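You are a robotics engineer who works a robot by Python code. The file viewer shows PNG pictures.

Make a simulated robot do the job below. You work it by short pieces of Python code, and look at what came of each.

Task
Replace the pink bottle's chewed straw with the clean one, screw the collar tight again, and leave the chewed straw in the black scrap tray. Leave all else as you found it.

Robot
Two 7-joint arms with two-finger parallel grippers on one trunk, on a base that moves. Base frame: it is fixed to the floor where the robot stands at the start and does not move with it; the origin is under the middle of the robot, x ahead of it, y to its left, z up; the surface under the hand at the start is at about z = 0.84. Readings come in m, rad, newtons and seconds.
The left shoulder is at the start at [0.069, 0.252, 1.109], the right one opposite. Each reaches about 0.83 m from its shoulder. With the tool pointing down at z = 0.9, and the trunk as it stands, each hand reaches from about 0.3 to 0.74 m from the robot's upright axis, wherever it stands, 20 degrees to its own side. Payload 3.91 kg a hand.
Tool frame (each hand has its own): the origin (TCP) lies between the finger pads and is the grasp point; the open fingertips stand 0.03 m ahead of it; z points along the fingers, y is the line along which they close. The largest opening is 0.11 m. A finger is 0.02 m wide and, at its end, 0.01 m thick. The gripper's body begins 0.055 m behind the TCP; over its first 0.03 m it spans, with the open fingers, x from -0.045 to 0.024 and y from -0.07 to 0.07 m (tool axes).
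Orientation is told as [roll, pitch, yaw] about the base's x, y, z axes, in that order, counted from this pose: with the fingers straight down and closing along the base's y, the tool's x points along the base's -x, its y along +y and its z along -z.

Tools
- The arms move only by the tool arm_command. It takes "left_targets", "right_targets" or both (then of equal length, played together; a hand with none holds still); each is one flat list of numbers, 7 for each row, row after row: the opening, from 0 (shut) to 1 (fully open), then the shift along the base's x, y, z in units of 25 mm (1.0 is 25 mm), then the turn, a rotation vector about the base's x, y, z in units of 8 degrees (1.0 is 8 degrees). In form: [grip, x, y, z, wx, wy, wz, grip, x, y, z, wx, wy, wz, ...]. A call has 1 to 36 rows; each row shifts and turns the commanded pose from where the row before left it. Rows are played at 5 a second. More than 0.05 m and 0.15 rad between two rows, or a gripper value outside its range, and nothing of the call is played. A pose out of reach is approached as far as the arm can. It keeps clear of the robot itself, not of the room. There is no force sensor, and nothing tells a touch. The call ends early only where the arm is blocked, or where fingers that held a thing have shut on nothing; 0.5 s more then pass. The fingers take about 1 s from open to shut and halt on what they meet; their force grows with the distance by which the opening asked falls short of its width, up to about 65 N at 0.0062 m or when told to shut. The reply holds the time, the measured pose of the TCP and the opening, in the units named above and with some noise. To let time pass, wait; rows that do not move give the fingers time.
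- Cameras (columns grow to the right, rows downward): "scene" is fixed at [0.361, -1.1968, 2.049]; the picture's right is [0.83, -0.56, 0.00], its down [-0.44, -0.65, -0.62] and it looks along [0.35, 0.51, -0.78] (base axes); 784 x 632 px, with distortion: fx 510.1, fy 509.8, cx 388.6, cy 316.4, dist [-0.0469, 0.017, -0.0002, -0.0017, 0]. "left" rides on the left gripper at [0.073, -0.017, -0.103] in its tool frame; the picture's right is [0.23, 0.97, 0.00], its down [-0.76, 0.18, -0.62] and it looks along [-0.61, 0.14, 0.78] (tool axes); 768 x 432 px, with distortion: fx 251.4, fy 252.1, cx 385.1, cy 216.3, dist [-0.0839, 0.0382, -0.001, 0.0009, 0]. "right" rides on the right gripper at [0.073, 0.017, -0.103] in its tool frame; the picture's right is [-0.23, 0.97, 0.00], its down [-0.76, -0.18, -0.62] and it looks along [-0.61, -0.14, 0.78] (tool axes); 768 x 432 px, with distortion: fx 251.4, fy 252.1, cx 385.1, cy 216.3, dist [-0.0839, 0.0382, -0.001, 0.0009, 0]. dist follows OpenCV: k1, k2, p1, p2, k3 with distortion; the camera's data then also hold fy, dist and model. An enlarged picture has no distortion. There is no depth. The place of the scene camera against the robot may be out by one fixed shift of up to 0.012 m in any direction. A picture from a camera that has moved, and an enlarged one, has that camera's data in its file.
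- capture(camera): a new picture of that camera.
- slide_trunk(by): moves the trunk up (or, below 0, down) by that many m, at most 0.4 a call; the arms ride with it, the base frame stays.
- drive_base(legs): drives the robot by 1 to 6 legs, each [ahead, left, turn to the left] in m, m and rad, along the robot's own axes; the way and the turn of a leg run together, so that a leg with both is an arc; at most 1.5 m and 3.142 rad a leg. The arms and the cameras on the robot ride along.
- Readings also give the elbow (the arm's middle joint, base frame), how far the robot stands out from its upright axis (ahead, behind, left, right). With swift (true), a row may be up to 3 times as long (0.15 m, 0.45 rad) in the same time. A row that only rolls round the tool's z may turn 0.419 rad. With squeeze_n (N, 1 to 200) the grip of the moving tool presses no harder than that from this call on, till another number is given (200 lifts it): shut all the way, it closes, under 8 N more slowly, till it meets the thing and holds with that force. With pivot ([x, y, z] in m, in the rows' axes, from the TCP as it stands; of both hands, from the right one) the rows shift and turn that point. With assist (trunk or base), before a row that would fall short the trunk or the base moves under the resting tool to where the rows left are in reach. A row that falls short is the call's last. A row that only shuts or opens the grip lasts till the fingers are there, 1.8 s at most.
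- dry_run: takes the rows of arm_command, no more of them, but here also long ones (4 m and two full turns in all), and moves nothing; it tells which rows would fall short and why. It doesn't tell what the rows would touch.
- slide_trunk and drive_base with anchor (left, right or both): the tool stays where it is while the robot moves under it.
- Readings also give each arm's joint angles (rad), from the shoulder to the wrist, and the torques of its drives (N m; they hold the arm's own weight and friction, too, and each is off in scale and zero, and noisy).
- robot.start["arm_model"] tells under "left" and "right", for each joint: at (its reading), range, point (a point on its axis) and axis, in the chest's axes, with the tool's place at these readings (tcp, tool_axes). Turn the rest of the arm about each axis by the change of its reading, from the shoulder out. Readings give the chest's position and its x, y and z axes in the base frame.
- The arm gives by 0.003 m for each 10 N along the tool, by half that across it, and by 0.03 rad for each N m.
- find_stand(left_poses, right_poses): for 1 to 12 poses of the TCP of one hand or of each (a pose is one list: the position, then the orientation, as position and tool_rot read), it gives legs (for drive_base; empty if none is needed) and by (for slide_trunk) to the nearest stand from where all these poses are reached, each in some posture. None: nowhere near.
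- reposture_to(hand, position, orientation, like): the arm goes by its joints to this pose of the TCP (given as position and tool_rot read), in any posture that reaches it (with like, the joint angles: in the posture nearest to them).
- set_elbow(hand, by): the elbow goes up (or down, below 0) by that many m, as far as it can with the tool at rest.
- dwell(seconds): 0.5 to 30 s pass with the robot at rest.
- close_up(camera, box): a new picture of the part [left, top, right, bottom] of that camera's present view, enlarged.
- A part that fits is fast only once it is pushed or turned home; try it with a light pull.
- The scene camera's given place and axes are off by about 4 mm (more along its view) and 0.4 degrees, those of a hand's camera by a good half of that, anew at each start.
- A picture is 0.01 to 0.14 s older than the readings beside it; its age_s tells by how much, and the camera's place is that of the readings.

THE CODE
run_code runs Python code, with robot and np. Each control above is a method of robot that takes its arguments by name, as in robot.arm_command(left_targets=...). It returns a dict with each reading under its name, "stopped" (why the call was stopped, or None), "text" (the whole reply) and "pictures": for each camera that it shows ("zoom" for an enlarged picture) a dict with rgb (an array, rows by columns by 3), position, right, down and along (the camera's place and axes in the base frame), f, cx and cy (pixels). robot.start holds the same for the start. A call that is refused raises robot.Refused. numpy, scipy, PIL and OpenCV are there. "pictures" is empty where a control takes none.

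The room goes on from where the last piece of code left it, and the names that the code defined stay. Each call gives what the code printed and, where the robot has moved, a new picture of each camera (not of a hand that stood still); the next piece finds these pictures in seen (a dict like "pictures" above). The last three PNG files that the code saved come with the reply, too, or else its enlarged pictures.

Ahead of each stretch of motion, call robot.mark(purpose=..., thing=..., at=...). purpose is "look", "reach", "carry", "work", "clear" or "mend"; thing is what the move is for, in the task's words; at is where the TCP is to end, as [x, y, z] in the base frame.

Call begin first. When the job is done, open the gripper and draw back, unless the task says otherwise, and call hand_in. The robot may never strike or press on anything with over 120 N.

Request:
begin()

```text
The code runs in /workdir/runs/start0.
t: 0.0
left_position: [0.4611, 0.3638, 1.2053]
left_tool_rot: [0.0, 0.002, 0.001]
left_gripper_width: 0.1101
left_joint angles: [0.103, 2.323, 0.749, 1.557, 2.258, -1.747, 0.48]
left_joint torques: [12.58, 7.81, 5.76, -4.79, 0.0, -0.13, 0.0]
left_elbow: [0.1847, 0.4802, 1.322]
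right_position: [0.4297, -0.0487, 1.1291]
right_tool_rot: [0.0, 0.0, 0.002]
right_gripper_width: 0.11
right_joint angles: [2.265, 0.293, -1.143, 1.719, -1.3, 2.011, -1.616]
right_joint torques: [14.81, 1.4, 7.64, -1.03, -0.08, -0.07, 0.11]
right_elbow: [0.3868, -0.3226, 1.1803]
trunk travel left (down, up): [-0.373, 0.141]
robot x, y, heading: [0.0003, 0.0001, 0.005]
stands out: [0.511, 0.3, 0.561, 0.391]
chest position: [0.0516, 0.001, 1.1185]
chest axes: [[0.8737, 0.0, -0.4865], [0.0, 1.0, 0.0], [0.4865, 0.0, 0.8737]]
at 0 s; pictures: scene, right, left
```

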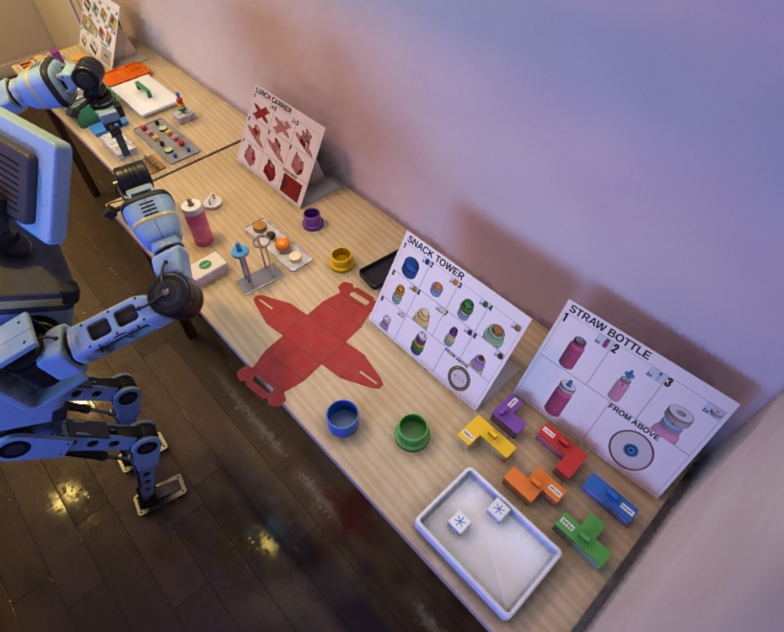

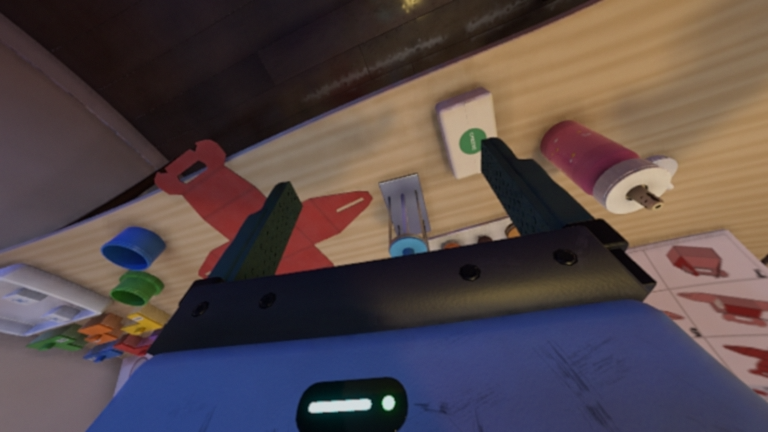

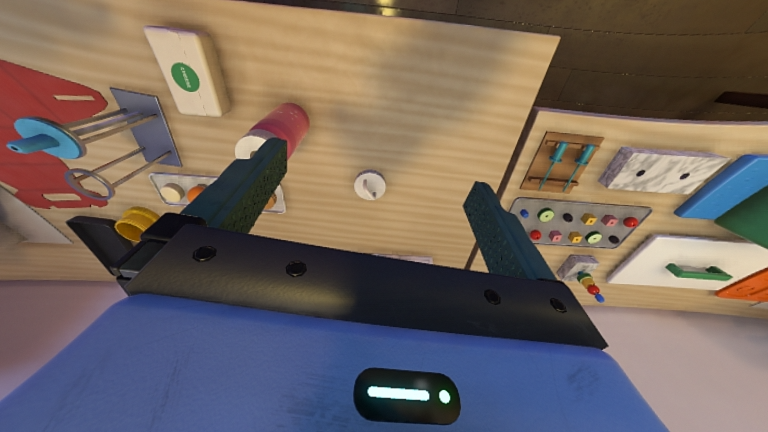

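```python
from PIL import Image
import cv2, json
def save(p, name):
    Image.fromarray(np.asarray(p['rgb']).astype(np.uint8)).save(name)
def zoom(cam, box, name):
    r = robot.close_up(camera=cam, box=box)
    p = r['pictures']['zoom']; save(p, name); return p
z1 = zoom('scene',[520,290,750,500],'z1.png')
z2 = zoom('scene',[165,175,315,305],'z2.png')
z3 = zoom('right',[520,100,700,230],'z3.png')
print({k:(v if k!='rgb' else v.shape) for k,v in z2.items()})
print(robot.start.keys())
print(robot.start['arm_model'])
for c,p in robot.start['pictures'].items(): print(c,{k:(v if k!='rgb' else v.shape) for k,v in p.items()})
```

```text
{'position': array([ 0.361 , -1.1968,  2.049 ]), 'right': array([ 0.8255, -0.5645,  0.    ]), 'down': array([-0.4415, -0.6457, -0.623 ]), 'along': array([ 0.3517,  0.5143, -0.7822]), 'f': 2468.3, 'cx': 1115.9, 'cy': 691.4, 'age_s': 0.037, 'rgb': (636, 784, 3)}
dict_keys(['stopped', 'text', 't', 'left_position', 'left_tool_rot', 'left_gripper_width', 'left_joint angles', 'left_joint torques', 'left_elbow', 'right_position', 'right_tool_rot', 'right_gripper_width', 'right_joint angles', 'right_joint torques', 'right_elbow', 'trunk travel left (down, up)', 'robot x, y, heading', 'stands out', 'chest position', 'chest axes', 'pictures', 'arm_model'])
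{'left': {'at': [0.1021, 2.32216, 0.7491, 1.55753, 2.25846, -1.74795, 0.48066], 'range': [[-1.15192, 2.96706], [-0.40143, 2.56563], [-2.56563, 2.56563], [0.03491, 2.51327], [-2.86234, 2.86234], [-2.00713, 2.00713], [-3.00197, 3.00197]], 'point': [[0.02, 0.182, 0.0], [0.02, 0.252, 0.0], [0.0131, 0.325, 0.0678], [0.0172, 0.4812, 0.2431], [0.0813, 0.4586, 0.3201], [0.2227, 0.3635, 0.441], [0.2495, 0.3635, 0.393]], 'axis': [[0.0, -1.0, 0.0], [0.9948, 0.0, 0.102], [0.0696, -0.7307, -0.6791], [0.732, 0.5, -0.4629], [-0.6768, 0.4551, -0.5787], [-0.4038, -0.8867, -0.225], [-0.4867, 0.0, 0.8736]], 'slides': [False, False, False, False, False, False, False], 'tcp': [0.3152, 0.3635, 0.275], 'tool_axes': [[-0.8736, -0.0001, -0.4867], [-0.0001, 1.0, 0.0], [0.4867, 0.0, -0.8736]]}, 'right': {'at': [2.26456, 0.29287, -1.14302, 1.71845, -1.30044, 2.00992, -1.61635], 'range': [[-1.15192, 2.96706], [-0.40143, 2.56563], [-2.56563, 2.56563], [0.03491, 2.51327], [-2.86234, 2.86234], [-2.00713, 2.00713], [-3.00197, 3.00197]], 'point': [[0.02, -0.182, 0.0], [0.02, -0.252, 0.0], [0.0935, -0.2808, 0.0611], [0.2631, -0.322, 0.2184], [0.2678, -0.2378, 0.2772], [0.2321, -0.0489, 0.359], [0.2589, -0.0489, 0.3109]], 'axis': [[0.0, -1.0, 0.0], [0.6395, 0.0, -0.7688], [0.7361, -0.2887, 0.6122], [-0.6739, -0.3972, 0.6229], [-0.171, 0.9042, 0.3915], [-0.8726, 0.0456, -0.4863], [0.4868, 0.0001, -0.8735]], 'slides': [False, False, False, False, False, False, False], 'tcp': [0.3246, -0.0489, 0.193], 'tool_axes': [[-0.8735, 0.0, -0.4868], [0.0, 1.0, 0.0], [0.4868, 0.0001, -0.8735]]}}
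scene {'position': array([ 0.361 , -1.1968,  2.049 ]), 'right': array([ 0.8255, -0.5645,  0.    ]), 'down': array([-0.4415, -0.6457, -0.623 ]), 'along': array([ 0.3517,  0.5143, -0.7822]), 'f': 510.1, 'cx': 388.6, 'cy': 316.4, 'fy': 509.8, 'dist': array([-0.0469,  0.017 , -0.0002, -0.0017,  0.    ]), 'model': 'radial', 'age_s': 0.037, 'rgb': (632, 784, 3)}
right {'position': array([ 0.3571, -0.0321,  1.2328]), 'right': array([ 2.277e-01,  9.737e-01, -5.000e-04]), 'down': array([ 0.761 , -0.1776,  0.6239]), 'along': array([ 0.6074, -0.1425, -0.7815]), 'f': 251.4, 'cx': 385.1, 'cy': 216.3, 'fy': 252.1, 'dist': array([-0.0839,  0.0382, -0.001 ,  0.0009,  0.    ]), 'model': 'radial', 'age_s': 0.04, 'rgb': (432, 768, 3)}
left {'position': array([0.3872, 0.3464, 1.3086]), 'right': array([-0.227 ,  0.9739,  0.0011]), 'down': array([0.7624, 0.1771, 0.6224]), 'along': array([ 0.6059,  0.1422, -0.7827]), 'f': 251.4, 'cx': 385.1, 'cy': 216.3, 'fy': 252.1, 'dist': array([-0.0839,  0.0382, -0.001 ,  0.0009,  0.    ]), 'model': 'radial', 'age_s': 0.034, 'rgb': (432, 768, 3)}
at 0 s; pictures: z1.png, z2.png, z3.png
```

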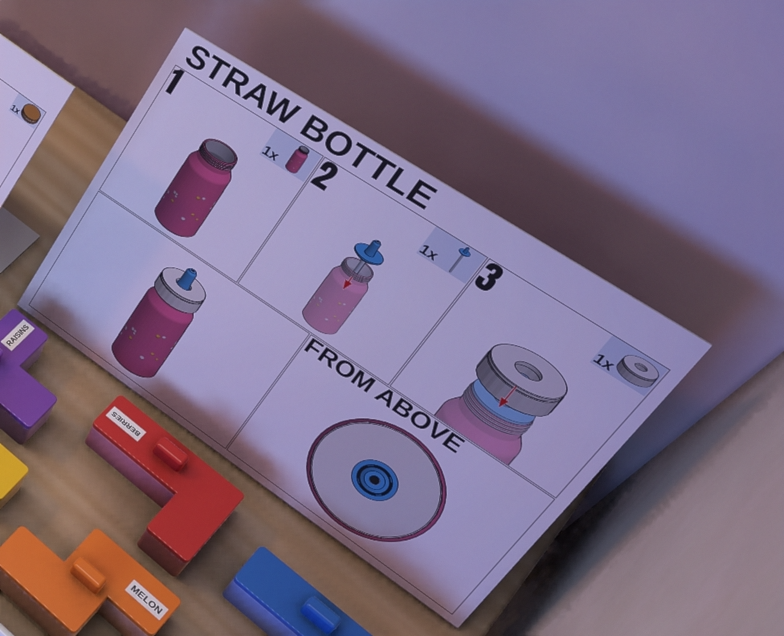

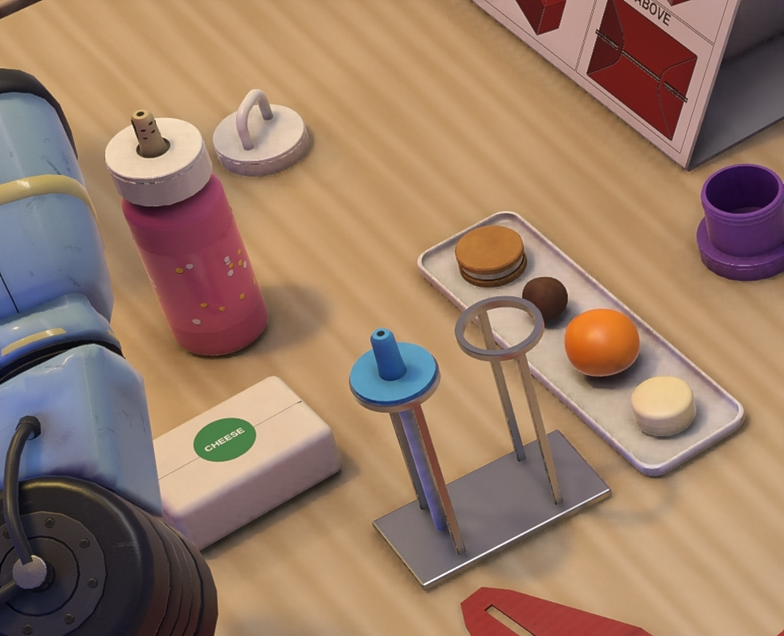

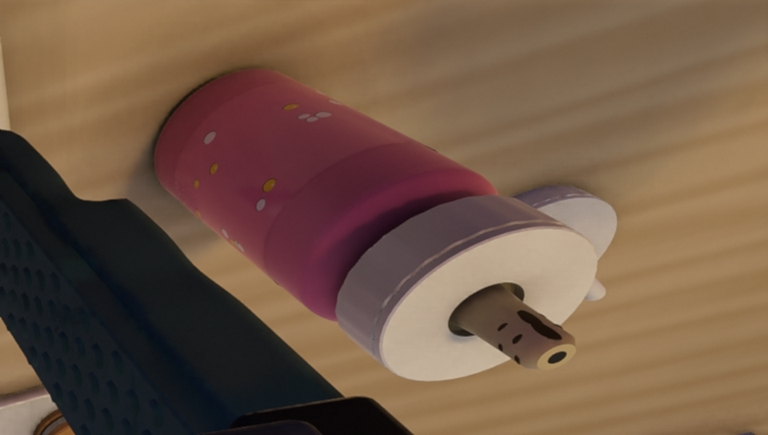

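```python
zs_b = zoom('scene',[160,180,250,260],'z1.png')
zs_t = zoom('scene',[320,220,430,310],'z2.png')
zl_b = zoom('left',[200,80,400,230],'z3.png')
for p in (zs_b,zs_t,zl_b): print({k:(v if k!='rgb' else v.shape) for k,v in p.items()})
```

```text
{'position': array([ 0.361 , -1.1968,  2.049 ]), 'right': array([ 0.8255, -0.5645,  0.    ]), 'down': array([-0.4415, -0.6457, -0.623 ]), 'along': array([ 0.3517,  0.5143, -0.7822]), 'f': 3994.1, 'cx': 1838.8, 'cy': 1079.0, 'age_s': 0.037, 'rgb': (636, 784, 3)}
{'position': array([ 0.361 , -1.1968,  2.049 ]), 'right': array([ 0.8255, -0.5645,  0.    ]), 'down': array([-0.4415, -0.6457, -0.623 ]), 'along': array([ 0.3517,  0.5143, -0.7822]), 'f': 3597.2, 'cx': 487.6, 'cy': 681.4, 'age_s': 0.037, 'rgb': (636, 784, 3)}
{'position': array([0.3872, 0.3464, 1.3086]), 'right': array([-0.227 ,  0.9739,  0.0011]), 'down': array([0.7624, 0.1771, 0.6224]), 'along': array([ 0.6059,  0.1422, -0.7827]), 'f': 699.6, 'cx': 632.9, 'cy': 395.2, 'age_s': 0.034, 'rgb': (435, 768, 3)}
at 0 s; pictures: z1.png, z2.png, z3.png
```

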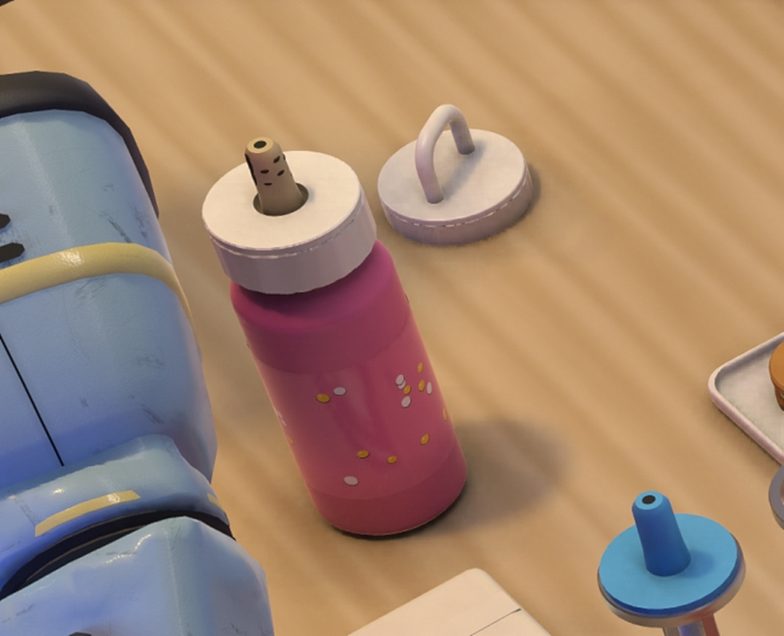

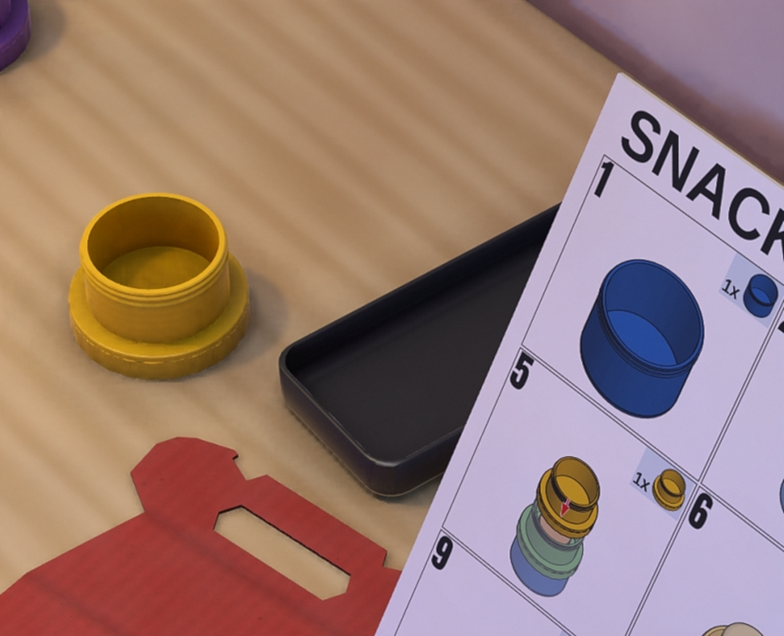

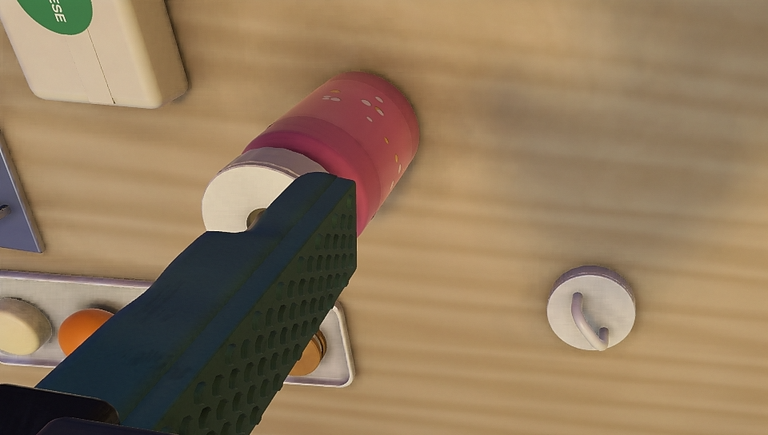

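```python
zl_r = zoom('left',[0,70,200,220],'z1.png')
zl_t = zoom('left',[40,190,200,300],'z2.png')
zr_r = zoom('right',[340,160,480,270],'z3.png')
for p in (zl_r,zl_t,zr_r): print({k:(v if k!='rgb' else v.shape) for k,v in p.items()})
```

```text
{'position': array([0.3872, 0.3464, 1.3086]), 'right': array([-0.227 ,  0.9739,  0.0011]), 'down': array([0.7624, 0.1771, 0.6224]), 'along': array([ 0.6059,  0.1422, -0.7827]), 'f': 697.6, 'cx': 1181.9, 'cy': 423.3, 'age_s': 0.034, 'rgb': (435, 768, 3)}
{'position': array([0.3872, 0.3464, 1.3086]), 'right': array([-0.227 ,  0.9739,  0.0011]), 'down': array([0.7624, 0.1771, 0.6224]), 'along': array([ 0.6059,  0.1422, -0.7827]), 'f': 950.5, 'cx': 1413.8, 'cy': 102.6, 'age_s': 0.034, 'rgb': (435, 768, 3)}
{'position': array([ 0.3571, -0.0321,  1.2328]), 'right': array([ 2.277e-01,  9.737e-01, -5.000e-04]), 'down': array([ 0.761 , -0.1776,  0.6239]), 'along': array([ 0.6074, -0.1425, -0.7815]), 'f': 983.8, 'cx': 284.3, 'cy': 222.5, 'age_s': 0.04, 'rgb': (435, 768, 3)}
at 0 s; pictures: z1.png, z2.png, z3.png
```

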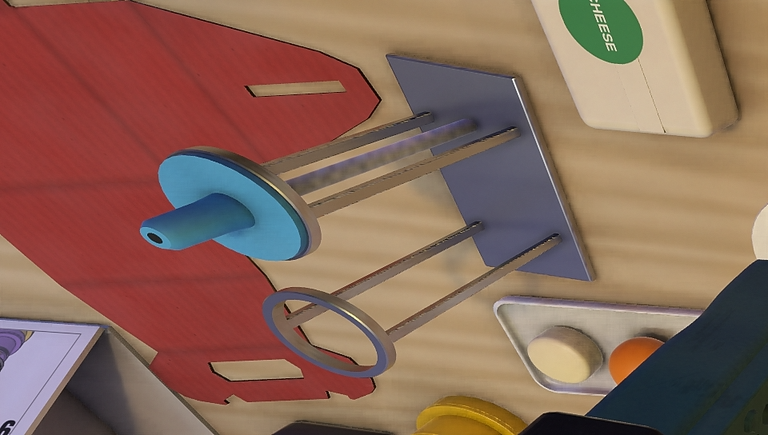

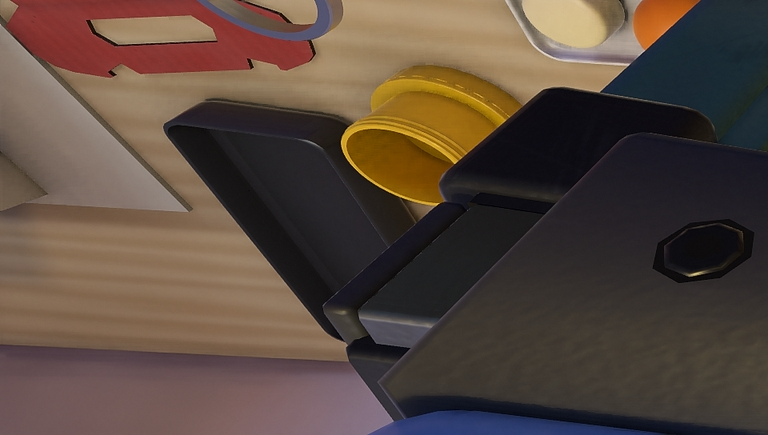

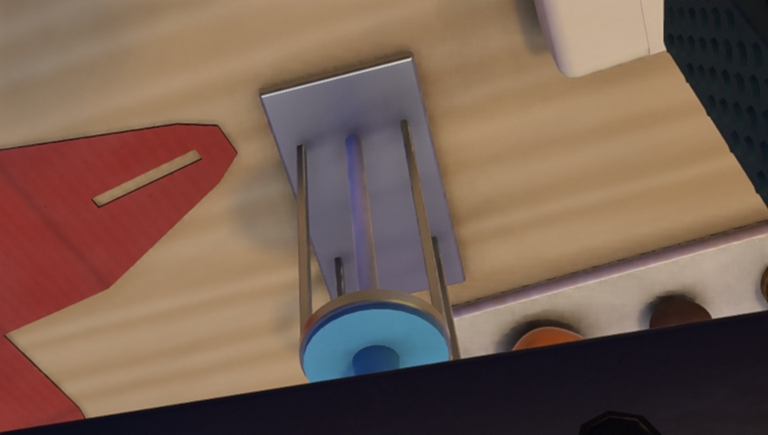

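```python
np.set_printoptions(precision=4, suppress=True)
def ray(p, u, v):
    fx=p['f']; fy=p.get('fy',fx)
    if 'dist' in p and p['dist'] is not None:
        K=np.array([[fx,0,p['cx']],[0,fy,p['cy']],[0,0,1]])
        x,y=cv2.undistortPointsIter(np.array([[[u,v]]],float),K,np.array(p['dist'],float),None,None,(3,100,1e-9))[0,0]
    else:
        x=(u-p['cx'])/fx; y=(v-p['cy'])/fy
    d=np.array(p['along'])+x*np.array(p['right'])+y*np.array(p['down'])
    return np.array(p['position'],float), d/np.linalg.norm(d)
def onz(p,u,v,z):
    o,d=ray(p,u,v); return o+d*(z-o[2])/d[2]
def tri(*obs):
    A=np.zeros((3,3)); b=np.zeros(3); rs=[ray(*o) for o in obs]
    for o,d in rs:
        M=np.eye(3)-np.outer(d,d); A+=M; b+=M@o
    X=np.linalg.solve(A,b)
    return X,[round(float(np.linalg.norm(np.cross(X-o,d))),4) for o,d in rs]
def proj(p,X):
    X=np.atleast_2d(X)-np.array(p['position'])
    z=X@np.array(p['along']); x=X@np.array(p['right'])/z; y=X@np.array(p['down'])/z
    if 'dist' in p and p['dist'] is not None:
        k1,k2,p1,p2,k3=p['dist']; r2=x*x+y*y; s=1+k1*r2+k2*r2*r2+k3*r2**3
        x,y=x*s+2*p1*x*y+p2*(r2+2*x*x), y*s+p1*(r2+2*y*y)+2*p2*x*y
    return np.c_[p['f']*x+p['cx'], p.get('fy',p['f'])*y+p['cy']]
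print('chewed tip', tri((zs_b,260,145),(z3,557,357)))
print('collar top ctr', tri((zs_b,282,200),(z3,487,309)))
print('clean tip', tri((zs_b,648.5,499),(zl_r,156,238)))
print('rack corner near-left(+y)', tri((z2,373,524),(zl_r,517,78),(zr_r,412,57)))
print('rack corner near-left(+y) hands', tri((zl_r,517,78),(zr_r,412,57)))
print('rack corner near-right', tri((z2,425,585),(zl_r,386,56),(zr_r,261,96)))
print('rack corner near-right hands', tri((zl_r,386,56),(zr_r,261,96)))
print('rack far left', tri((z2,559,431),(zl_r,590,280),(zr_r,464,281)))
print('empty ring', tri((z2,500,326),(zl_r,325,333)))
print('straw bottom', tri((z2,440,528),(zl_r,474,123),(zr_r,352,137)))
print('lid handle top', tri((zs_b,445,110),(zl_b,587,335)))
for n,(u,v) in dict(a=(280,355),b=(376,466),c=(558,204)).items(): print('tray',n,onz(zs_t,u,v,0.86), onz(zs_t,u,v,0.865))
for n,(u,v) in dict(a=(164,126),b=(330,146),c=(335,342)).items(): print('trayL',n,onz(zl_t,u,v,0.86))
print('tray corner', tri((zs_t,376,466),(zl_t,164,126)))
print('yellow', onz(zs_t,160,318,0.85))
S0=robot.start['pictures']['scene']
print('card snack', onz(S0,370,320,0.84),onz(S0,475,409,0.84), onz(zl_t,192,210,0.84))
print('cheese', onz(z2,342,470,0.84),onz(z2,203,548,0.84), onz(zl_r,738,122,0.84))
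```

```text
chewed tip (array([0.5645, 0.2097, 1.0365]), [0.0039, 0.0039])
collar top ctr (array([0.5644, 0.2094, 1.0097]), [0.0035, 0.0035])
clean tip (array([ 0.6092, -0.0515,  1.0268]), [0.0027, 0.0027])
rack corner near-left(+y) (array([ 0.5753, -0.0226,  0.8519]), [0.0027, 0.003, 0.0036])
rack corner near-left(+y) hands (array([ 0.578 , -0.0258,  0.8447]), [0.0017, 0.0017])
rack corner near-right (array([ 0.5795, -0.0919,  0.8534]), [0.0033, 0.003, 0.0031])
rack corner near-right hands (array([ 0.5812, -0.0956,  0.847 ]), [0.0014, 0.0014])
rack far left (array([ 0.7118, -0.0165,  0.853 ]), [0.004, 0.0033, 0.0029])
empty ring (array([ 0.6803, -0.0497,  0.9919]), [0.0041, 0.0041])
straw bottom (array([ 0.6085, -0.055 ,  0.8557]), [0.0034, 0.0035, 0.0042])
lid handle top (array([0.6664, 0.379 , 0.8988]), [0.0061, 0.0061])
tray a [ 0.9248 -0.2048  0.86  ] [ 0.9225 -0.2089  0.865 ]
tray b [ 0.9237 -0.2862  0.86  ] [ 0.9213 -0.29    0.865 ]
tray c [ 1.0859 -0.1957  0.86  ] [ 1.0828 -0.2     0.865 ]
trayL a [ 0.9258 -0.3153  0.86  ]
trayL b [ 0.9213 -0.2237  0.86  ]
trayL c [ 1.1422 -0.3106  0.86  ]
tray corner (array([ 0.9146, -0.298 ,  0.8728]), [0.0029, 0.0029])
yellow [ 0.8963 -0.145   0.85  ]
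card snack [ 0.8505 -0.3817  0.84  ] [ 0.9166 -0.7911  0.84  ] [ 1.0331 -0.369   0.84  ]
cheese [0.5815 0.0503 0.84  ] [0.4777 0.0358 0.84  ] [0.5747 0.0997 0.84  ]
at 0 s; pictures: none, as the robot has not moved
```

```python
za = zoom('scene',[0,30,200,190],'z1.png')
zb = zoom('scene',[0,140,260,400],'z2.png')
zc = zoom('scene',[0,250,330,540],'z3.png')
L0=robot.start['pictures']['left']; R0=robot.start['pictures']['right']
print('table edge', onz(L0,560,36,0.84), onz(L0,300,7,0.84), onz(R0,590,3,0.84), onz(R0,300,126,0.84), onz(S0,200,313,0.84), onz(S0,400,535,0.84))
```

```text
table edge [0.3391 0.616  0.84  ] [0.3963 0.22   0.84  ] [0.3962 0.215  0.84  ] [ 0.4549 -0.1932  0.84  ] [ 0.4358 -0.0652  0.84  ] [ 0.5675 -0.9414  0.84  ]
at 0 s; pictures: z1.png, z2.png, z3.png
```

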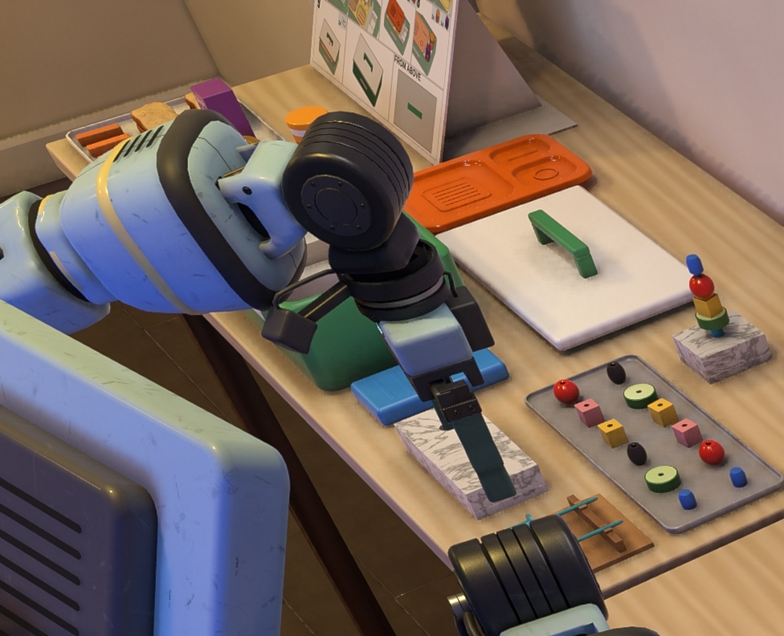

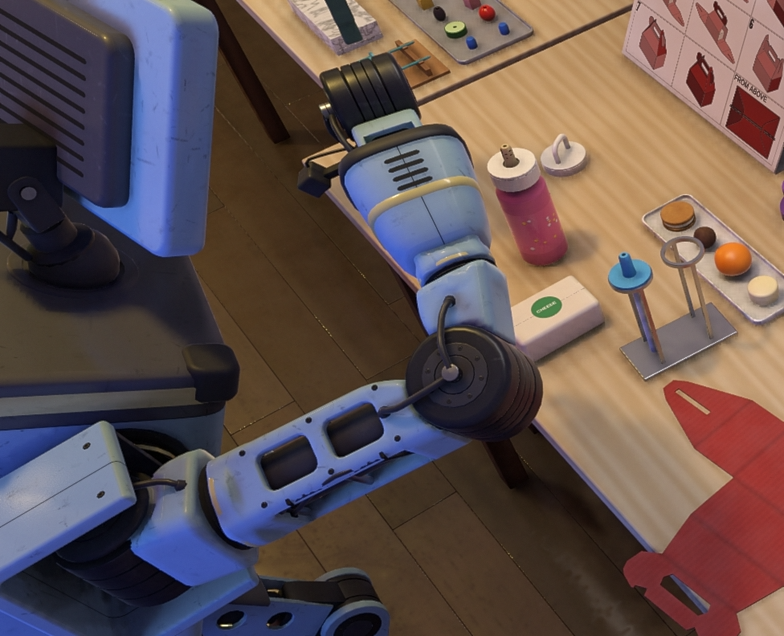

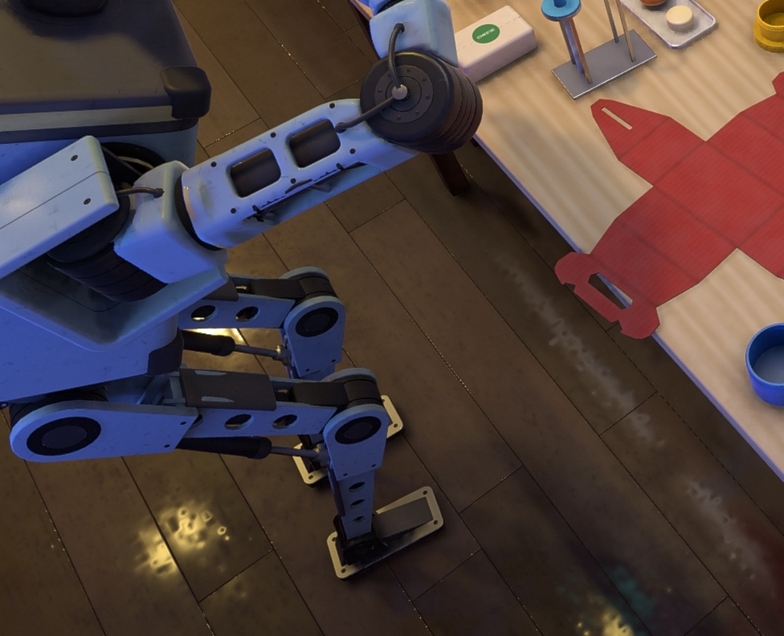

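```python
from scipy.optimize import least_squares
from scipy.spatial.transform import Rotation as Rot
def adj(p,dx):
    q=dict(p); Rm=Rot.from_rotvec(dx[3:]).as_matrix()
    q['position']=np.array(p['position'])+dx[:3]
    for k in ('right','down','along'): q[k]=Rm@np.array(p[k])
    return q
OBS={
 'chew':[('s',zs_b,260,145),('r',z3,557,357)],
 'ctop':[('s',zs_b,282,200),('r',z3,487,309)],
 'clean':[('s',zs_b,648.5,499),('l',zl_r,156,238)],
 'rk1':[('s',z2,373,524),('l',zl_r,517,78),('r',zr_r,412,57)],
 'rk2':[('s',z2,425,585),('l',zl_r,386,56),('r',zr_r,261,96)],
 'rk3':[('s',z2,559,431),('l',zl_r,590,280),('r',zr_r,464,281)],
 'ring':[('s',z2,500,326),('l',zl_r,325,333)],
 'sbot':[('s',z2,440,528),('l',zl_r,474,123),('r',zr_r,352,137)],
 'red1':[('s',z2,461,603),('l',zl_r,361,70),('r',zr_r,219,125)],
 'red2':[('s',z2,483,587),('l',zl_r,380,101),('r',zr_r,237,152)],
 'lid':[('s',zs_b,451,175),('l',zl_b,591,312)],
}
names=list(OBS)
X0=np.array([tri(*[o[1:] for o in OBS[n]])[0] for n in names])
def res(v):
    d={'s':v[0:6],'l':v[6:12],'r':v[12:18]}; X=v[18:].reshape(-1,3); r=[]
    for i,n in enumerate(names):
        for c,p,u,w in OBS[n]:
            e=(proj(adj(p,d[c]),X[i])[0]-[u,w])/1.5; r+=list(e)
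        if n.startswith('red'): r.append((X[i][2]-0.841)/0.004)
    r+=list(v[0:3]/0.008)+list(v[3:6]/0.005)
    for k in (6,12): r+=list(v[k:k+3]/0.002)+list(v[k+3:k+6]/0.003)
    return np.array(r)
sol=least_squares(res,np.r_[np.zeros(18),X0.ravel()])
print(sol.x[:18].reshape(3,6), np.sqrt(np.mean(sol.fun**2)))
for n,x in zip(names,sol.x[18:].reshape(-1,3)): print(n,x)
dS,dL,dR=sol.x[:18].reshape(3,6)
for n,(u,v) in dict(a=(280,355),b=(376,466),c=(558,204)).items(): print('tray',n,onz(adj(zs_t,dS),u,v,0.865))
for n,(u,v) in dict(a=(164,126),b=(330,146),c=(335,342)).items(): print('trayL',n,onz(adj(zl_t,dL),u,v,0.865))
print('foot',onz(zc,443,522,0.01),onz(zc,338,577,0.01),'table leg',onz(zc,458,192,0))

AM=robot.start['arm_model']
def fk(side,q,chest=None):
    m=AM[side]; 
    cp,ca=chest if chest is not None else (np.array(robot.start['chest position']),np.array(robot.start['chest axes']))
    Rc=np.array(ca).T
    Rm=np.eye(3); t=np.zeros(3); pts=[]
    for i in range(7):
        a=np.array(m['axis'][i]); a=a/np.linalg.norm(a); p=np.array(m['point'][i])
        pts.append(Rm@p+t)
        Ri=Rot.from_rotvec(a*(q[i]-m['at'][i])).as_matrix()
        t=t+Rm@(p-Ri@p); Rm=Rm@Ri
    tcp=Rm@np.array(m['tcp'])+t; Rt=Rm@np.array(m['tool_axes']).T
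    return cp+Rc@tcp, Rc@Rt, np.array([cp+Rc@p for p in pts])
for s in ('left','right'): print(fk(s,robot.start[s+'_joint angles']))
```

```text
[[-0.0028 -0.0058 -0.0053 -0.0007  0.0009 -0.0034]
 [ 0.0004  0.0001  0.0012 -0.001  -0.0002  0.001 ]
 [-0.0002  0.0002 -0.0016 -0.0011  0.0007  0.0009]] 0.4185878241871013
chew [0.567  0.212  1.0278]
ctop [0.5676 0.213  0.9997]
clean [ 0.6116 -0.059   1.0222]
rk1 [ 0.5776 -0.026   0.8454]
rk2 [ 0.5814 -0.096   0.8472]
rk3 [ 0.7148 -0.0196  0.8468]
ring [ 0.683  -0.0567  0.9869]
sbot [ 0.611  -0.0588  0.8491]
red1 [ 0.5952 -0.1192  0.8423]
red2 [ 0.6121 -0.1152  0.8428]
lid [0.6672 0.3795 0.8566]
tray a [ 0.9188 -0.2229  0.865 ]
tray b [ 0.9174 -0.3035  0.865 ]
tray c [ 1.0782 -0.2146  0.865 ]
trayL a [ 0.9234 -0.3106  0.865 ]
trayL b [ 0.9186 -0.2195  0.865 ]
trayL c [ 1.1383 -0.3058  0.865 ]
foot [ 0.0927 -0.139   0.01  ] [-0.1004 -0.1281  0.01  ] table leg [0.3952 0.5879 0.    ]
(array([0.461 , 0.3644, 1.2059]), array([[-1.    ,  0.0004,  0.0024],
       [ 0.0003,  1.    ,  0.0005],
       [-0.0024,  0.0006, -1.    ]]), array([[0.0691, 0.183 , 1.1088],
       [0.0691, 0.253 , 1.1088],
       [0.096 , 0.3259, 1.1714],
       [0.1848, 0.482 , 1.3228],
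       [0.2782, 0.4594, 1.359 ],
       [0.4605, 0.3643, 1.396 ],
       [0.4607, 0.3643, 1.341 ]]))
(array([ 0.4289, -0.0481,  1.1293]), array([[-1.    , -0.0002,  0.0006],
       [-0.0002,  1.    , -0.0011],
       [-0.0006, -0.0012, -1.    ]]), array([[ 0.0691, -0.181 ,  1.1088],
       [ 0.0691, -0.251 ,  1.1088],
       [ 0.163 , -0.2798,  1.1264],
       [ 0.3877, -0.321 ,  1.1815],
       [ 0.4203, -0.2368,  1.2306],
       [ 0.4288, -0.0479,  1.3194],
       [ 0.4288, -0.048 ,  1.2643]]))
at 0 s; pictures: none, as the robot has not moved
```

```python
def circ(c,r,n=120):
    t=np.linspace(0,2*np.pi,n); return np.c_[c[0]+r*np.cos(t),c[1]+r*np.sin(t),np.full(n,c[2])]
def overlay(p,curves,name,scale=1):
    im=np.ascontiguousarray(np.asarray(p['rgb']).astype(np.uint8)).copy()
    if scale!=1: im=cv2.resize(im,None,fx=scale,fy=scale,interpolation=cv2.INTER_CUBIC)
    for c in curves:
        uv=(proj(p,c)+0.5)*scale-0.5
        for u,v in uv:
            if abs(u)<1e4 and abs(v)<1e4: cv2.circle(im,(int(round(u*16)),int(round(v*16))),10,(0,255,0),-1,cv2.LINE_AA,4)
    Image.fromarray(im).save(name)
B=np.array([0.5675,0.2125])
cur=[circ([*B,1.000],0.0325),circ([*B,0.975],0.0325),circ([*B,0.844],0.033),circ([*B,0.958],0.034),circ([*B,1.000],0.0115,30),circ([*B,1.028],0.006,20)]
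overlay(adj(zs_b,dS),cur,'z1.png'); overlay(adj(z3,dR),cur,'z2.png')
C=np.array([0.6114,-0.059])
cur=[circ([*C,0.992],0.027),circ([*C,0.988],0.027),circ([*C,0.992],0.009,30),circ([*C,1.022],0.006,20),circ([*C,0.849],0.004,20)]
overlay(adj(zl_r,dL),cur,'z3.png')
```

```text
at 0 s; pictures: z1.png, z2.png, z3.png
```

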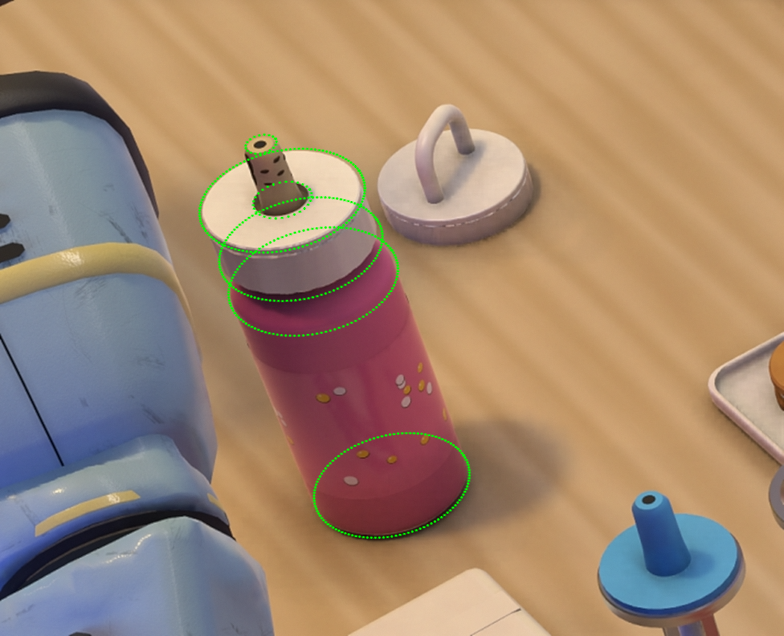

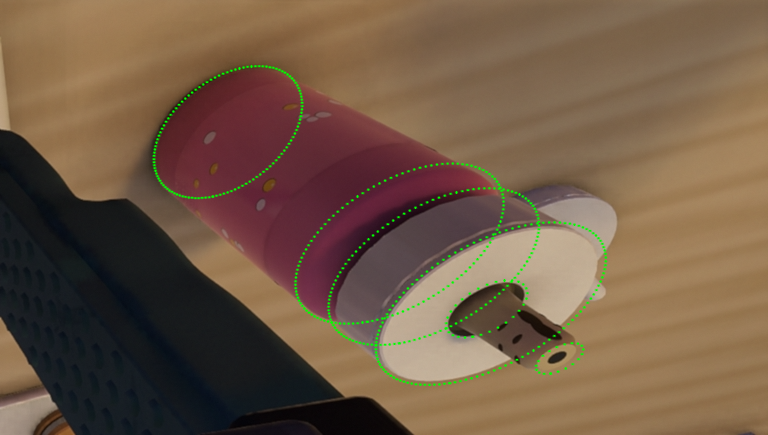

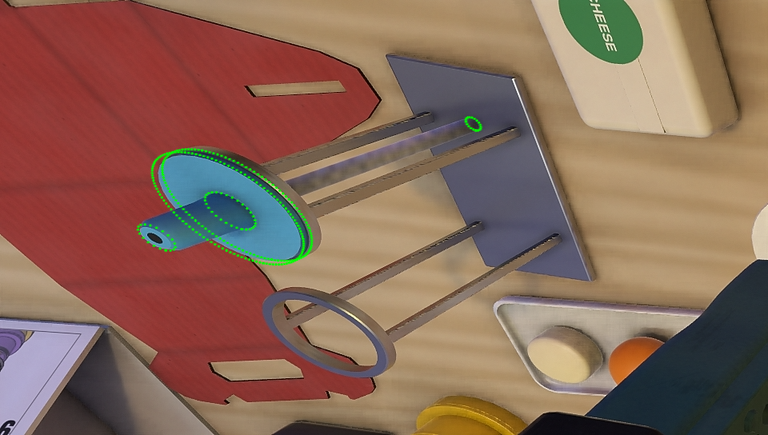

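```python
R_REF=np.diag([-1.,1.,-1.])
def rpy2R(r): return Rot.from_euler('xyz',r).as_matrix()@R_REF
def R2rpy(Rm): return Rot.from_matrix(Rm@R_REF.T).as_euler('xyz')
def Rz(a): return Rot.from_euler('z',a,degrees=True).as_matrix()
def Ry(a): return Rot.from_euler('y',a,degrees=True).as_matrix()
def Rx(a): return Rot.from_euler('x',a,degrees=True).as_matrix()
def Rdown(yaw): return Rz(yaw)@R_REF
def Rside(head,dip,camup=True):
    # tool z toward heading, dipped below the horizontal
    Rm=Rz(head)@Ry(-(90-dip))@R_REF
    return Rm@Rz(180) if camup else Rm
def pose(p,Rm): return [float(x) for x in list(p)+list(R2rpy(Rm))]
LP=[pose([*B,0.91],Rside(-55,10))]
RP=[pose([*B,1.01],Rdown(0)),pose([*B,1.19],Rdown(0)),pose([*C,1.02],Rdown(0)),pose([*C,1.19],Rdown(0)),pose([0.95,-0.265,0.885],Rside(0,35))]
r=robot.find_stand(left_poses=LP,right_poses=RP); print(r['text'])
for dip in (15,25,35,45):
    r=robot.find_stand(right_poses=[pose([0.95,-0.265,0.885],Rside(0,dip))]); print(dip,r['text'])
r=robot.dry_run(right_targets=[1,(B[0]-0.4297)/0.025,(B[1]+0.0487)/0.025,-3,0,0,0]); print(r)
```

```text
legs: [[0.225, 0.075, 0.0], [0.0, 0.0, 0.262]]
by: 0.0
15 legs: [[0.225, 0.0, 0.0]]
by: 0.0
25 legs: [[0.225, 0.0, 0.0]]
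by: 0.0
35 legs: [[0.225, 0.0, 0.0]]
by: 0.0
45 legs: [[0.225, 0.0, 0.0]]
by: -0.1
{'stopped': None, 'text': "right hand would fall short: row 1 (row 1: the arm would meet the robot's body; short by 0.119 m and 0.0 rad; no clear posture reaches the last pose from here; it does with the base 0.141 m ahead and 0.141 to the left; with assist the robot looks for a place from which the rows are in reach)", 'right hand would fall short': "row 1 (row 1: the arm would meet the robot's body; short by 0.119 m and 0.0 rad; no clear posture reaches the last pose from here; it does with the base 0.141 m ahead and 0.141 to the left; with assist the robot looks for a place from which the rows are in reach)", 'pictures': {}}
at 0 s; pictures: scene
```

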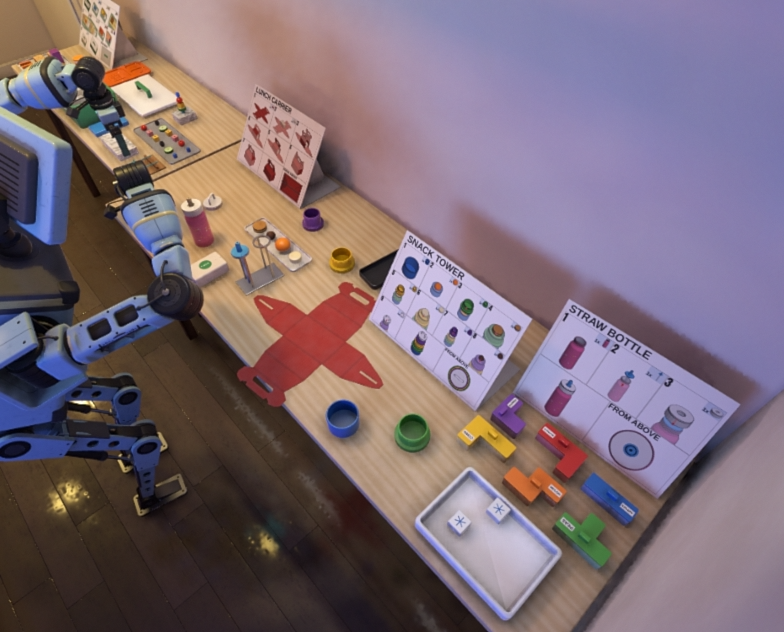

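```python
CH0=(np.array(robot.start['chest position']),np.array(robot.start['chest axes']))
def chest_at(st):
    Rm=Rz(st[2]); return (Rm@CH0[0]+np.array([st[0],st[1],0]), (Rm@CH0[1].T).T)
def ik(side,p,Rm,q0,chest,elbow_z=None,wq=0.002):
    lo,hi=np.array(AM[side]['range']).T
    q0=np.clip(np.array(q0,float),lo+1e-3,hi-1e-3)
    def f(q):
        t,Rt,pts=fk(side,q,chest)
        r=list(t-p)+list(0.3*Rot.from_matrix(Rt@Rm.T).as_rotvec())+list(wq*(q-q0))
        if elbow_z is not None: r.append(0.1*(pts[3][2]-elbow_z))
        return np.array(r)
    s=least_squares(f,q0,bounds=(lo,hi),max_nfev=60)
    return s.x, float(np.linalg.norm(s.fun[:6])), fk(side,s.x,chest)[2][3]
ST=(0.15,0.08,12); ch=chest_at(ST)
qL=np.array(robot.start['left_joint angles']); qR=np.array(robot.start['right_joint angles'])
rng=np.random.default_rng(0)
for head in (-30,-50,-70):
  for ez in (0.9,1.0,1.1):
    out=[]
    for q0 in ([0,0.8,0.5,2,1.5,-0.5,1.5],[0,0.8,0.5,2,-1.5,0.5,-1.5],[0,0.8,-0.5,2,0,0.5,0],[0,0.8,-0.5,2,0,-0.5,0]):
        q,e,el=ik('left',np.array([*B,0.925]),Rside(head,8),q0,ch,ez,0.0005)
        if e<0.002 and not any(np.abs(q-o).max()<0.2 for o in out): out.append(q); print(head,ez,q.round(2),el.round(3))
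# head of the robot
for y in (-0.1,-0.15,-0.2):
    for uv in ((70,147),(66,240)):
        o,d=ray(S0,*uv); print(y,o+d*(y-o[1])/d[1])
o,d=ray(zc,385,420); print('knee',o+d*(-0.15-o[1])/d[1])
o,d=ray(zc,210,100); print('chest corner',o+d*(-0.15-o[1])/d[1])
```

```text
-30 0.9 [ 0.46  0.21 -0.45  2.4   0.39 -0.83  3.  ] [0.165 0.399 0.78 ]
-30 0.9 [ 0.56  0.37 -0.56  2.4  -2.86  0.77  0.12] [0.183 0.454 0.795]
-30 0.9 [ 1.1   0.77 -1.17  2.4  -0.24 -0.76 -2.08] [0.271 0.58  0.9  ]
-30 1.0 [ 0.46  0.21 -0.45  2.4   0.39 -0.83  3.  ] [0.165 0.399 0.78 ]
-30 1.0 [ 1.65  0.81 -1.76  2.4  -0.48 -0.91 -1.55] [0.34  0.605 1.   ]
-30 1.1 [ 0.46  0.21 -0.45  2.4   0.4  -0.83  3.  ] [0.165 0.4   0.78 ]
-30 1.1 [ 2.11  0.64 -2.26  2.4  -0.58 -1.12 -1.13] [0.402 0.577 1.1  ]
-50 0.9 [ 0.82  0.68 -0.7   2.28  0.93 -0.52  3.  ] [0.227 0.553 0.858]
-50 0.9 [ 1.    0.81 -0.92  2.28 -2.43  0.38  0.18] [0.249 0.588 0.899]
-50 0.9 [ 1.01  0.81 -0.93  2.28  0.7  -0.37 -2.94] [0.25  0.589 0.901]
-50 1.0 [ 1.25  0.9  -1.21  2.28 -2.86  0.28  0.72] [0.274 0.613 0.947]
-50 1.0 [ 1.57  0.93 -1.58  2.28 -0.39 -0.29 -1.65] [0.303 0.626 1.   ]
-50 1.1 [ 2.11  0.81 -2.2   2.28 -0.94 -0.55 -0.89] [0.36  0.613 1.099]
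-70 0.9 [ 1.05  0.76 -0.83  2.08  1.84 -0.59  2.24] [0.267 0.582 0.9  ]
-70 0.9 [ 1.05  0.76 -0.83  2.08 -1.3   0.59 -0.9 ] [0.267 0.582 0.9  ]
-70 1.0 [ 1.56  0.92 -1.47  2.08  2.6  -0.26  1.65] [0.308 0.623 0.999]
-70 1.0 [ 1.56  0.92 -1.47  2.08 -0.54  0.26 -1.49] [0.308 0.623 0.999]
-70 1.1 [ 1.66  0.92 -1.59  2.08  2.86 -0.23  1.42] [0.315 0.626 1.017]
-70 1.1 [ 2.1   0.83 -2.13  2.08  0.94  0.35 -2.82] [0.355 0.617 1.099]
-0.1 [ 0.3378 -0.1     1.4743]
-0.1 [ 0.2366 -0.1     1.2752]
-0.15 [ 0.3389 -0.15    1.5005]
-0.15 [ 0.2423 -0.15    1.3105]
-0.2 [ 0.34   -0.2     1.5267]
-0.2 [ 0.2479 -0.2     1.3458]
knee [ 0.1305 -0.15    0.4312]
chest corner [ 0.1997 -0.15    1.1564]
at 0 s; pictures: none, as the robot has not moved
```

```python
U=0.025; A8=np.deg2rad(8)
def rows_from(poses,p0,R0):
    out=[]; 
    for g,p,Rm in poses:
        w=Rot.from_matrix(Rm@R0.T).as_rotvec()
        out.append([float(np.clip(g,0,1)),*((np.array(p)-p0)/U),*(w/A8)]); p0=np.array(p); R0=Rm
    return np.array(out)
def flat(r): return [float(x) for x in np.asarray(r).ravel()]
def emu(poses,st):
    Rm=Rz(-st[2]); return [(g,Rm@(np.array(p)-[st[0],st[1],0]),Rm@Rt) for g,p,Rt in poses]
s0=robot.start
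pR0=np.array(s0['right_position']); RR0=rpy2R(s0['right_tool_rot']); pL0=np.array(s0['left_position']); RL0=rpy2R(s0['left_tool_rot'])
def Rtilt(yaw,a): return Rdown(yaw)@Ry(-a)   # camera side goes down for a>0
print(Rtilt(0,30))
D=np.array([0.66,0.125])
for ST in [(0.15,0.08,12),(0.16,0.10,12),(0.15,0.12,8)]:
    print(ST)
    seq=[(1,[*B,1.10],Rdown(-100)),(1,[*B,1.08],Rdown(-200)),(1,[*B,1.01],Rdown(-260)),(1,[*B,1.01],Rdown(-150)),(1,[*B,1.01],Rdown(-50)),(1,[*B,1.01],Rdown(55))]
    print(robot.dry_run(right_targets=flat(rows_from(emu(seq,ST),pR0,RR0)))['text'])
    seq=[(1,[*B,1.07],Rdown(40)),(1,[*D,1.07],Rdown(30)),(1,[*D,0.875],Rdown(30)),(1,[*D,1.07],Rdown(30)),(1,[*B,1.03],Rtilt(0,30)),(1,[*B,1.19],Rtilt(0,30)),(1,[0.8,-0.1,1.19],Rside(0,60)),(1,[0.95,-0.27,0.885],Rside(0,39)),(1,[0.8,-0.2,1.1],Rside(0,60)),(1,[*C,1.03],Rdown(-90)),(1,[*C,1.19],Rdown(-90)),(1,[*B,1.19],Rdown(-30))]
    print(robot.dry_run(right_targets=flat(rows_from(emu(seq,ST),pR0,RR0)))['text'])
    Rl=Rside(-82,8)
    seq=[(1,np.array([*B,0.925])-0.11*Rl[:,2]+[0,0,0.02],Rl),(1,np.array([*B,0.925]),Rl)]
    print(robot.dry_run(left_targets=flat(rows_from(emu(seq,ST),pL0,RL0)))['text'])
ST=(0.15,0.08,12); ch=chest_at(ST)
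for nm,p,Rm in [('collar',[*B,1.01],Rdown(-90)),('set',[*D,0.875],Rdown(30)),('spout',[*B,1.03],Rtilt(0,30)),('high',[*B,1.19],Rdown(-30)),('rack',[*C,1.03],Rdown(-90)),('rackhigh',[*C,1.19],Rdown(-90))]:
    for ez in (1.1,1.2,1.3):
        q,e,el=ik('right',np.array(p),Rm,qR,ch,ez,0.0005); print(nm,ez,q.round(2),round(e,4),el.round(3))
```

```text
[[-0.866  0.     0.5  ]
 [ 0.     1.     0.   ]
 [-0.5    0.    -0.866]]
(0.15, 0.08, 12)
every row is in reach
every row is in reach
left hand would fall short: row 1, 2 (row 1: joint 1, 5 at its end (1 is at the shoulder); short by 0.023 m and 0.157 rad; another posture of the arm reaches the last pose; with assist the robot looks for a place from which the rows are in reach)
(0.16, 0.1, 12)
every row is in reach
every row is in reach
left hand would fall short: row 1, 2 (row 1: joint 1, 5 at its end (1 is at the shoulder); short by 0.023 m and 0.157 rad; another posture of the arm reaches the last pose; with assist the robot looks for a place from which the rows are in reach)
(0.15, 0.12, 8)
every row is in reach
every row is in reach
left hand would fall short: row 1, 2 (row 1: joint 1, 5 at its end (1 is at the shoulder); short by 0.023 m and 0.157 rad; another posture of the arm reaches the last pose; with assist the robot looks for a place from which the rows are in reach)
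collar 1.1 [ 2.02  0.07 -1.24  1.65 -1.6   1.91  0.2 ] 0.0 [ 0.596 -0.078  1.1  ]
collar 1.2 [ 2.36  0.12 -1.61  1.65 -1.29  1.54  0.15] 0.0 [ 0.586 -0.096  1.2  ]
collar 1.3 [ 2.73  0.03 -2.03  1.65 -0.9   1.18 -0.03] 0.0 [ 0.534 -0.078  1.3  ]
set 1.1 [ 2.06  0.37 -1.68  1.64 -1.6   1.46 -2.18] 0.0 [ 0.603 -0.176  1.1  ]
set 1.2 [ 2.41  0.26 -2.14  1.64 -1.25  1.09 -2.24] 0.0 [ 0.591 -0.144  1.2  ]
set 1.3 [ 2.68 -0.01 -2.57  1.64 -0.71  0.74 -2.53] 0.0002 [ 0.548 -0.071  1.276]
spout 1.1 [ 2.11  0.03 -1.33  1.89 -1.97  2.01 -1.23] 0.0003 [ 0.592 -0.064  1.125]
spout 1.2 [ 2.35  0.06 -1.55  1.89 -1.77  1.75 -1.15] 0.0 [ 0.582 -0.076  1.2  ]
spout 1.3 [ 2.71  0.02 -1.86  1.89 -1.51  1.36 -1.12] 0.0 [ 0.532 -0.072  1.3  ]
high 1.1 [ 2.45  0.01 -1.19  1.33 -1.27  2.01 -0.95] 0.0018 [ 0.565 -0.064  1.24 ]
high 1.2 [ 2.45  0.01 -1.2   1.32 -1.27  2.01 -0.96] 0.0005 [ 0.564 -0.064  1.241]
high 1.3 [ 2.68  0.06 -1.53  1.32 -0.99  1.78 -1.07] 0.0 [ 0.536 -0.084  1.3  ]
rack 1.1 [ 1.98  0.88 -1.08  2.1  -1.41  1.96 -0.12] 0.0 [ 0.548 -0.336  1.1  ]
rack 1.2 [ 2.52  0.93 -1.74  2.1  -1.25  1.61 -0.21] 0.0 [ 0.52  -0.353  1.2  ]
rack 1.3 [ 2.97  0.79 -2.29  2.1  -1.06  1.29 -0.35] 0.0001 [ 0.485 -0.332  1.29 ]
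rackhigh 1.1 [ 2.58  0.8  -1.36  1.8  -1.06  2.01 -0.21] 0.0017 [ 0.529 -0.32   1.235]
rackhigh 1.2 [ 2.58  0.8  -1.37  1.8  -1.06  2.01 -0.21] 0.0005 [ 0.529 -0.32   1.236]
rackhigh 1.3 [ 2.96  0.79 -1.87  1.8  -0.91  1.77 -0.38] 0.0 [ 0.48  -0.327  1.3  ]
at 0 s; pictures: scene
```

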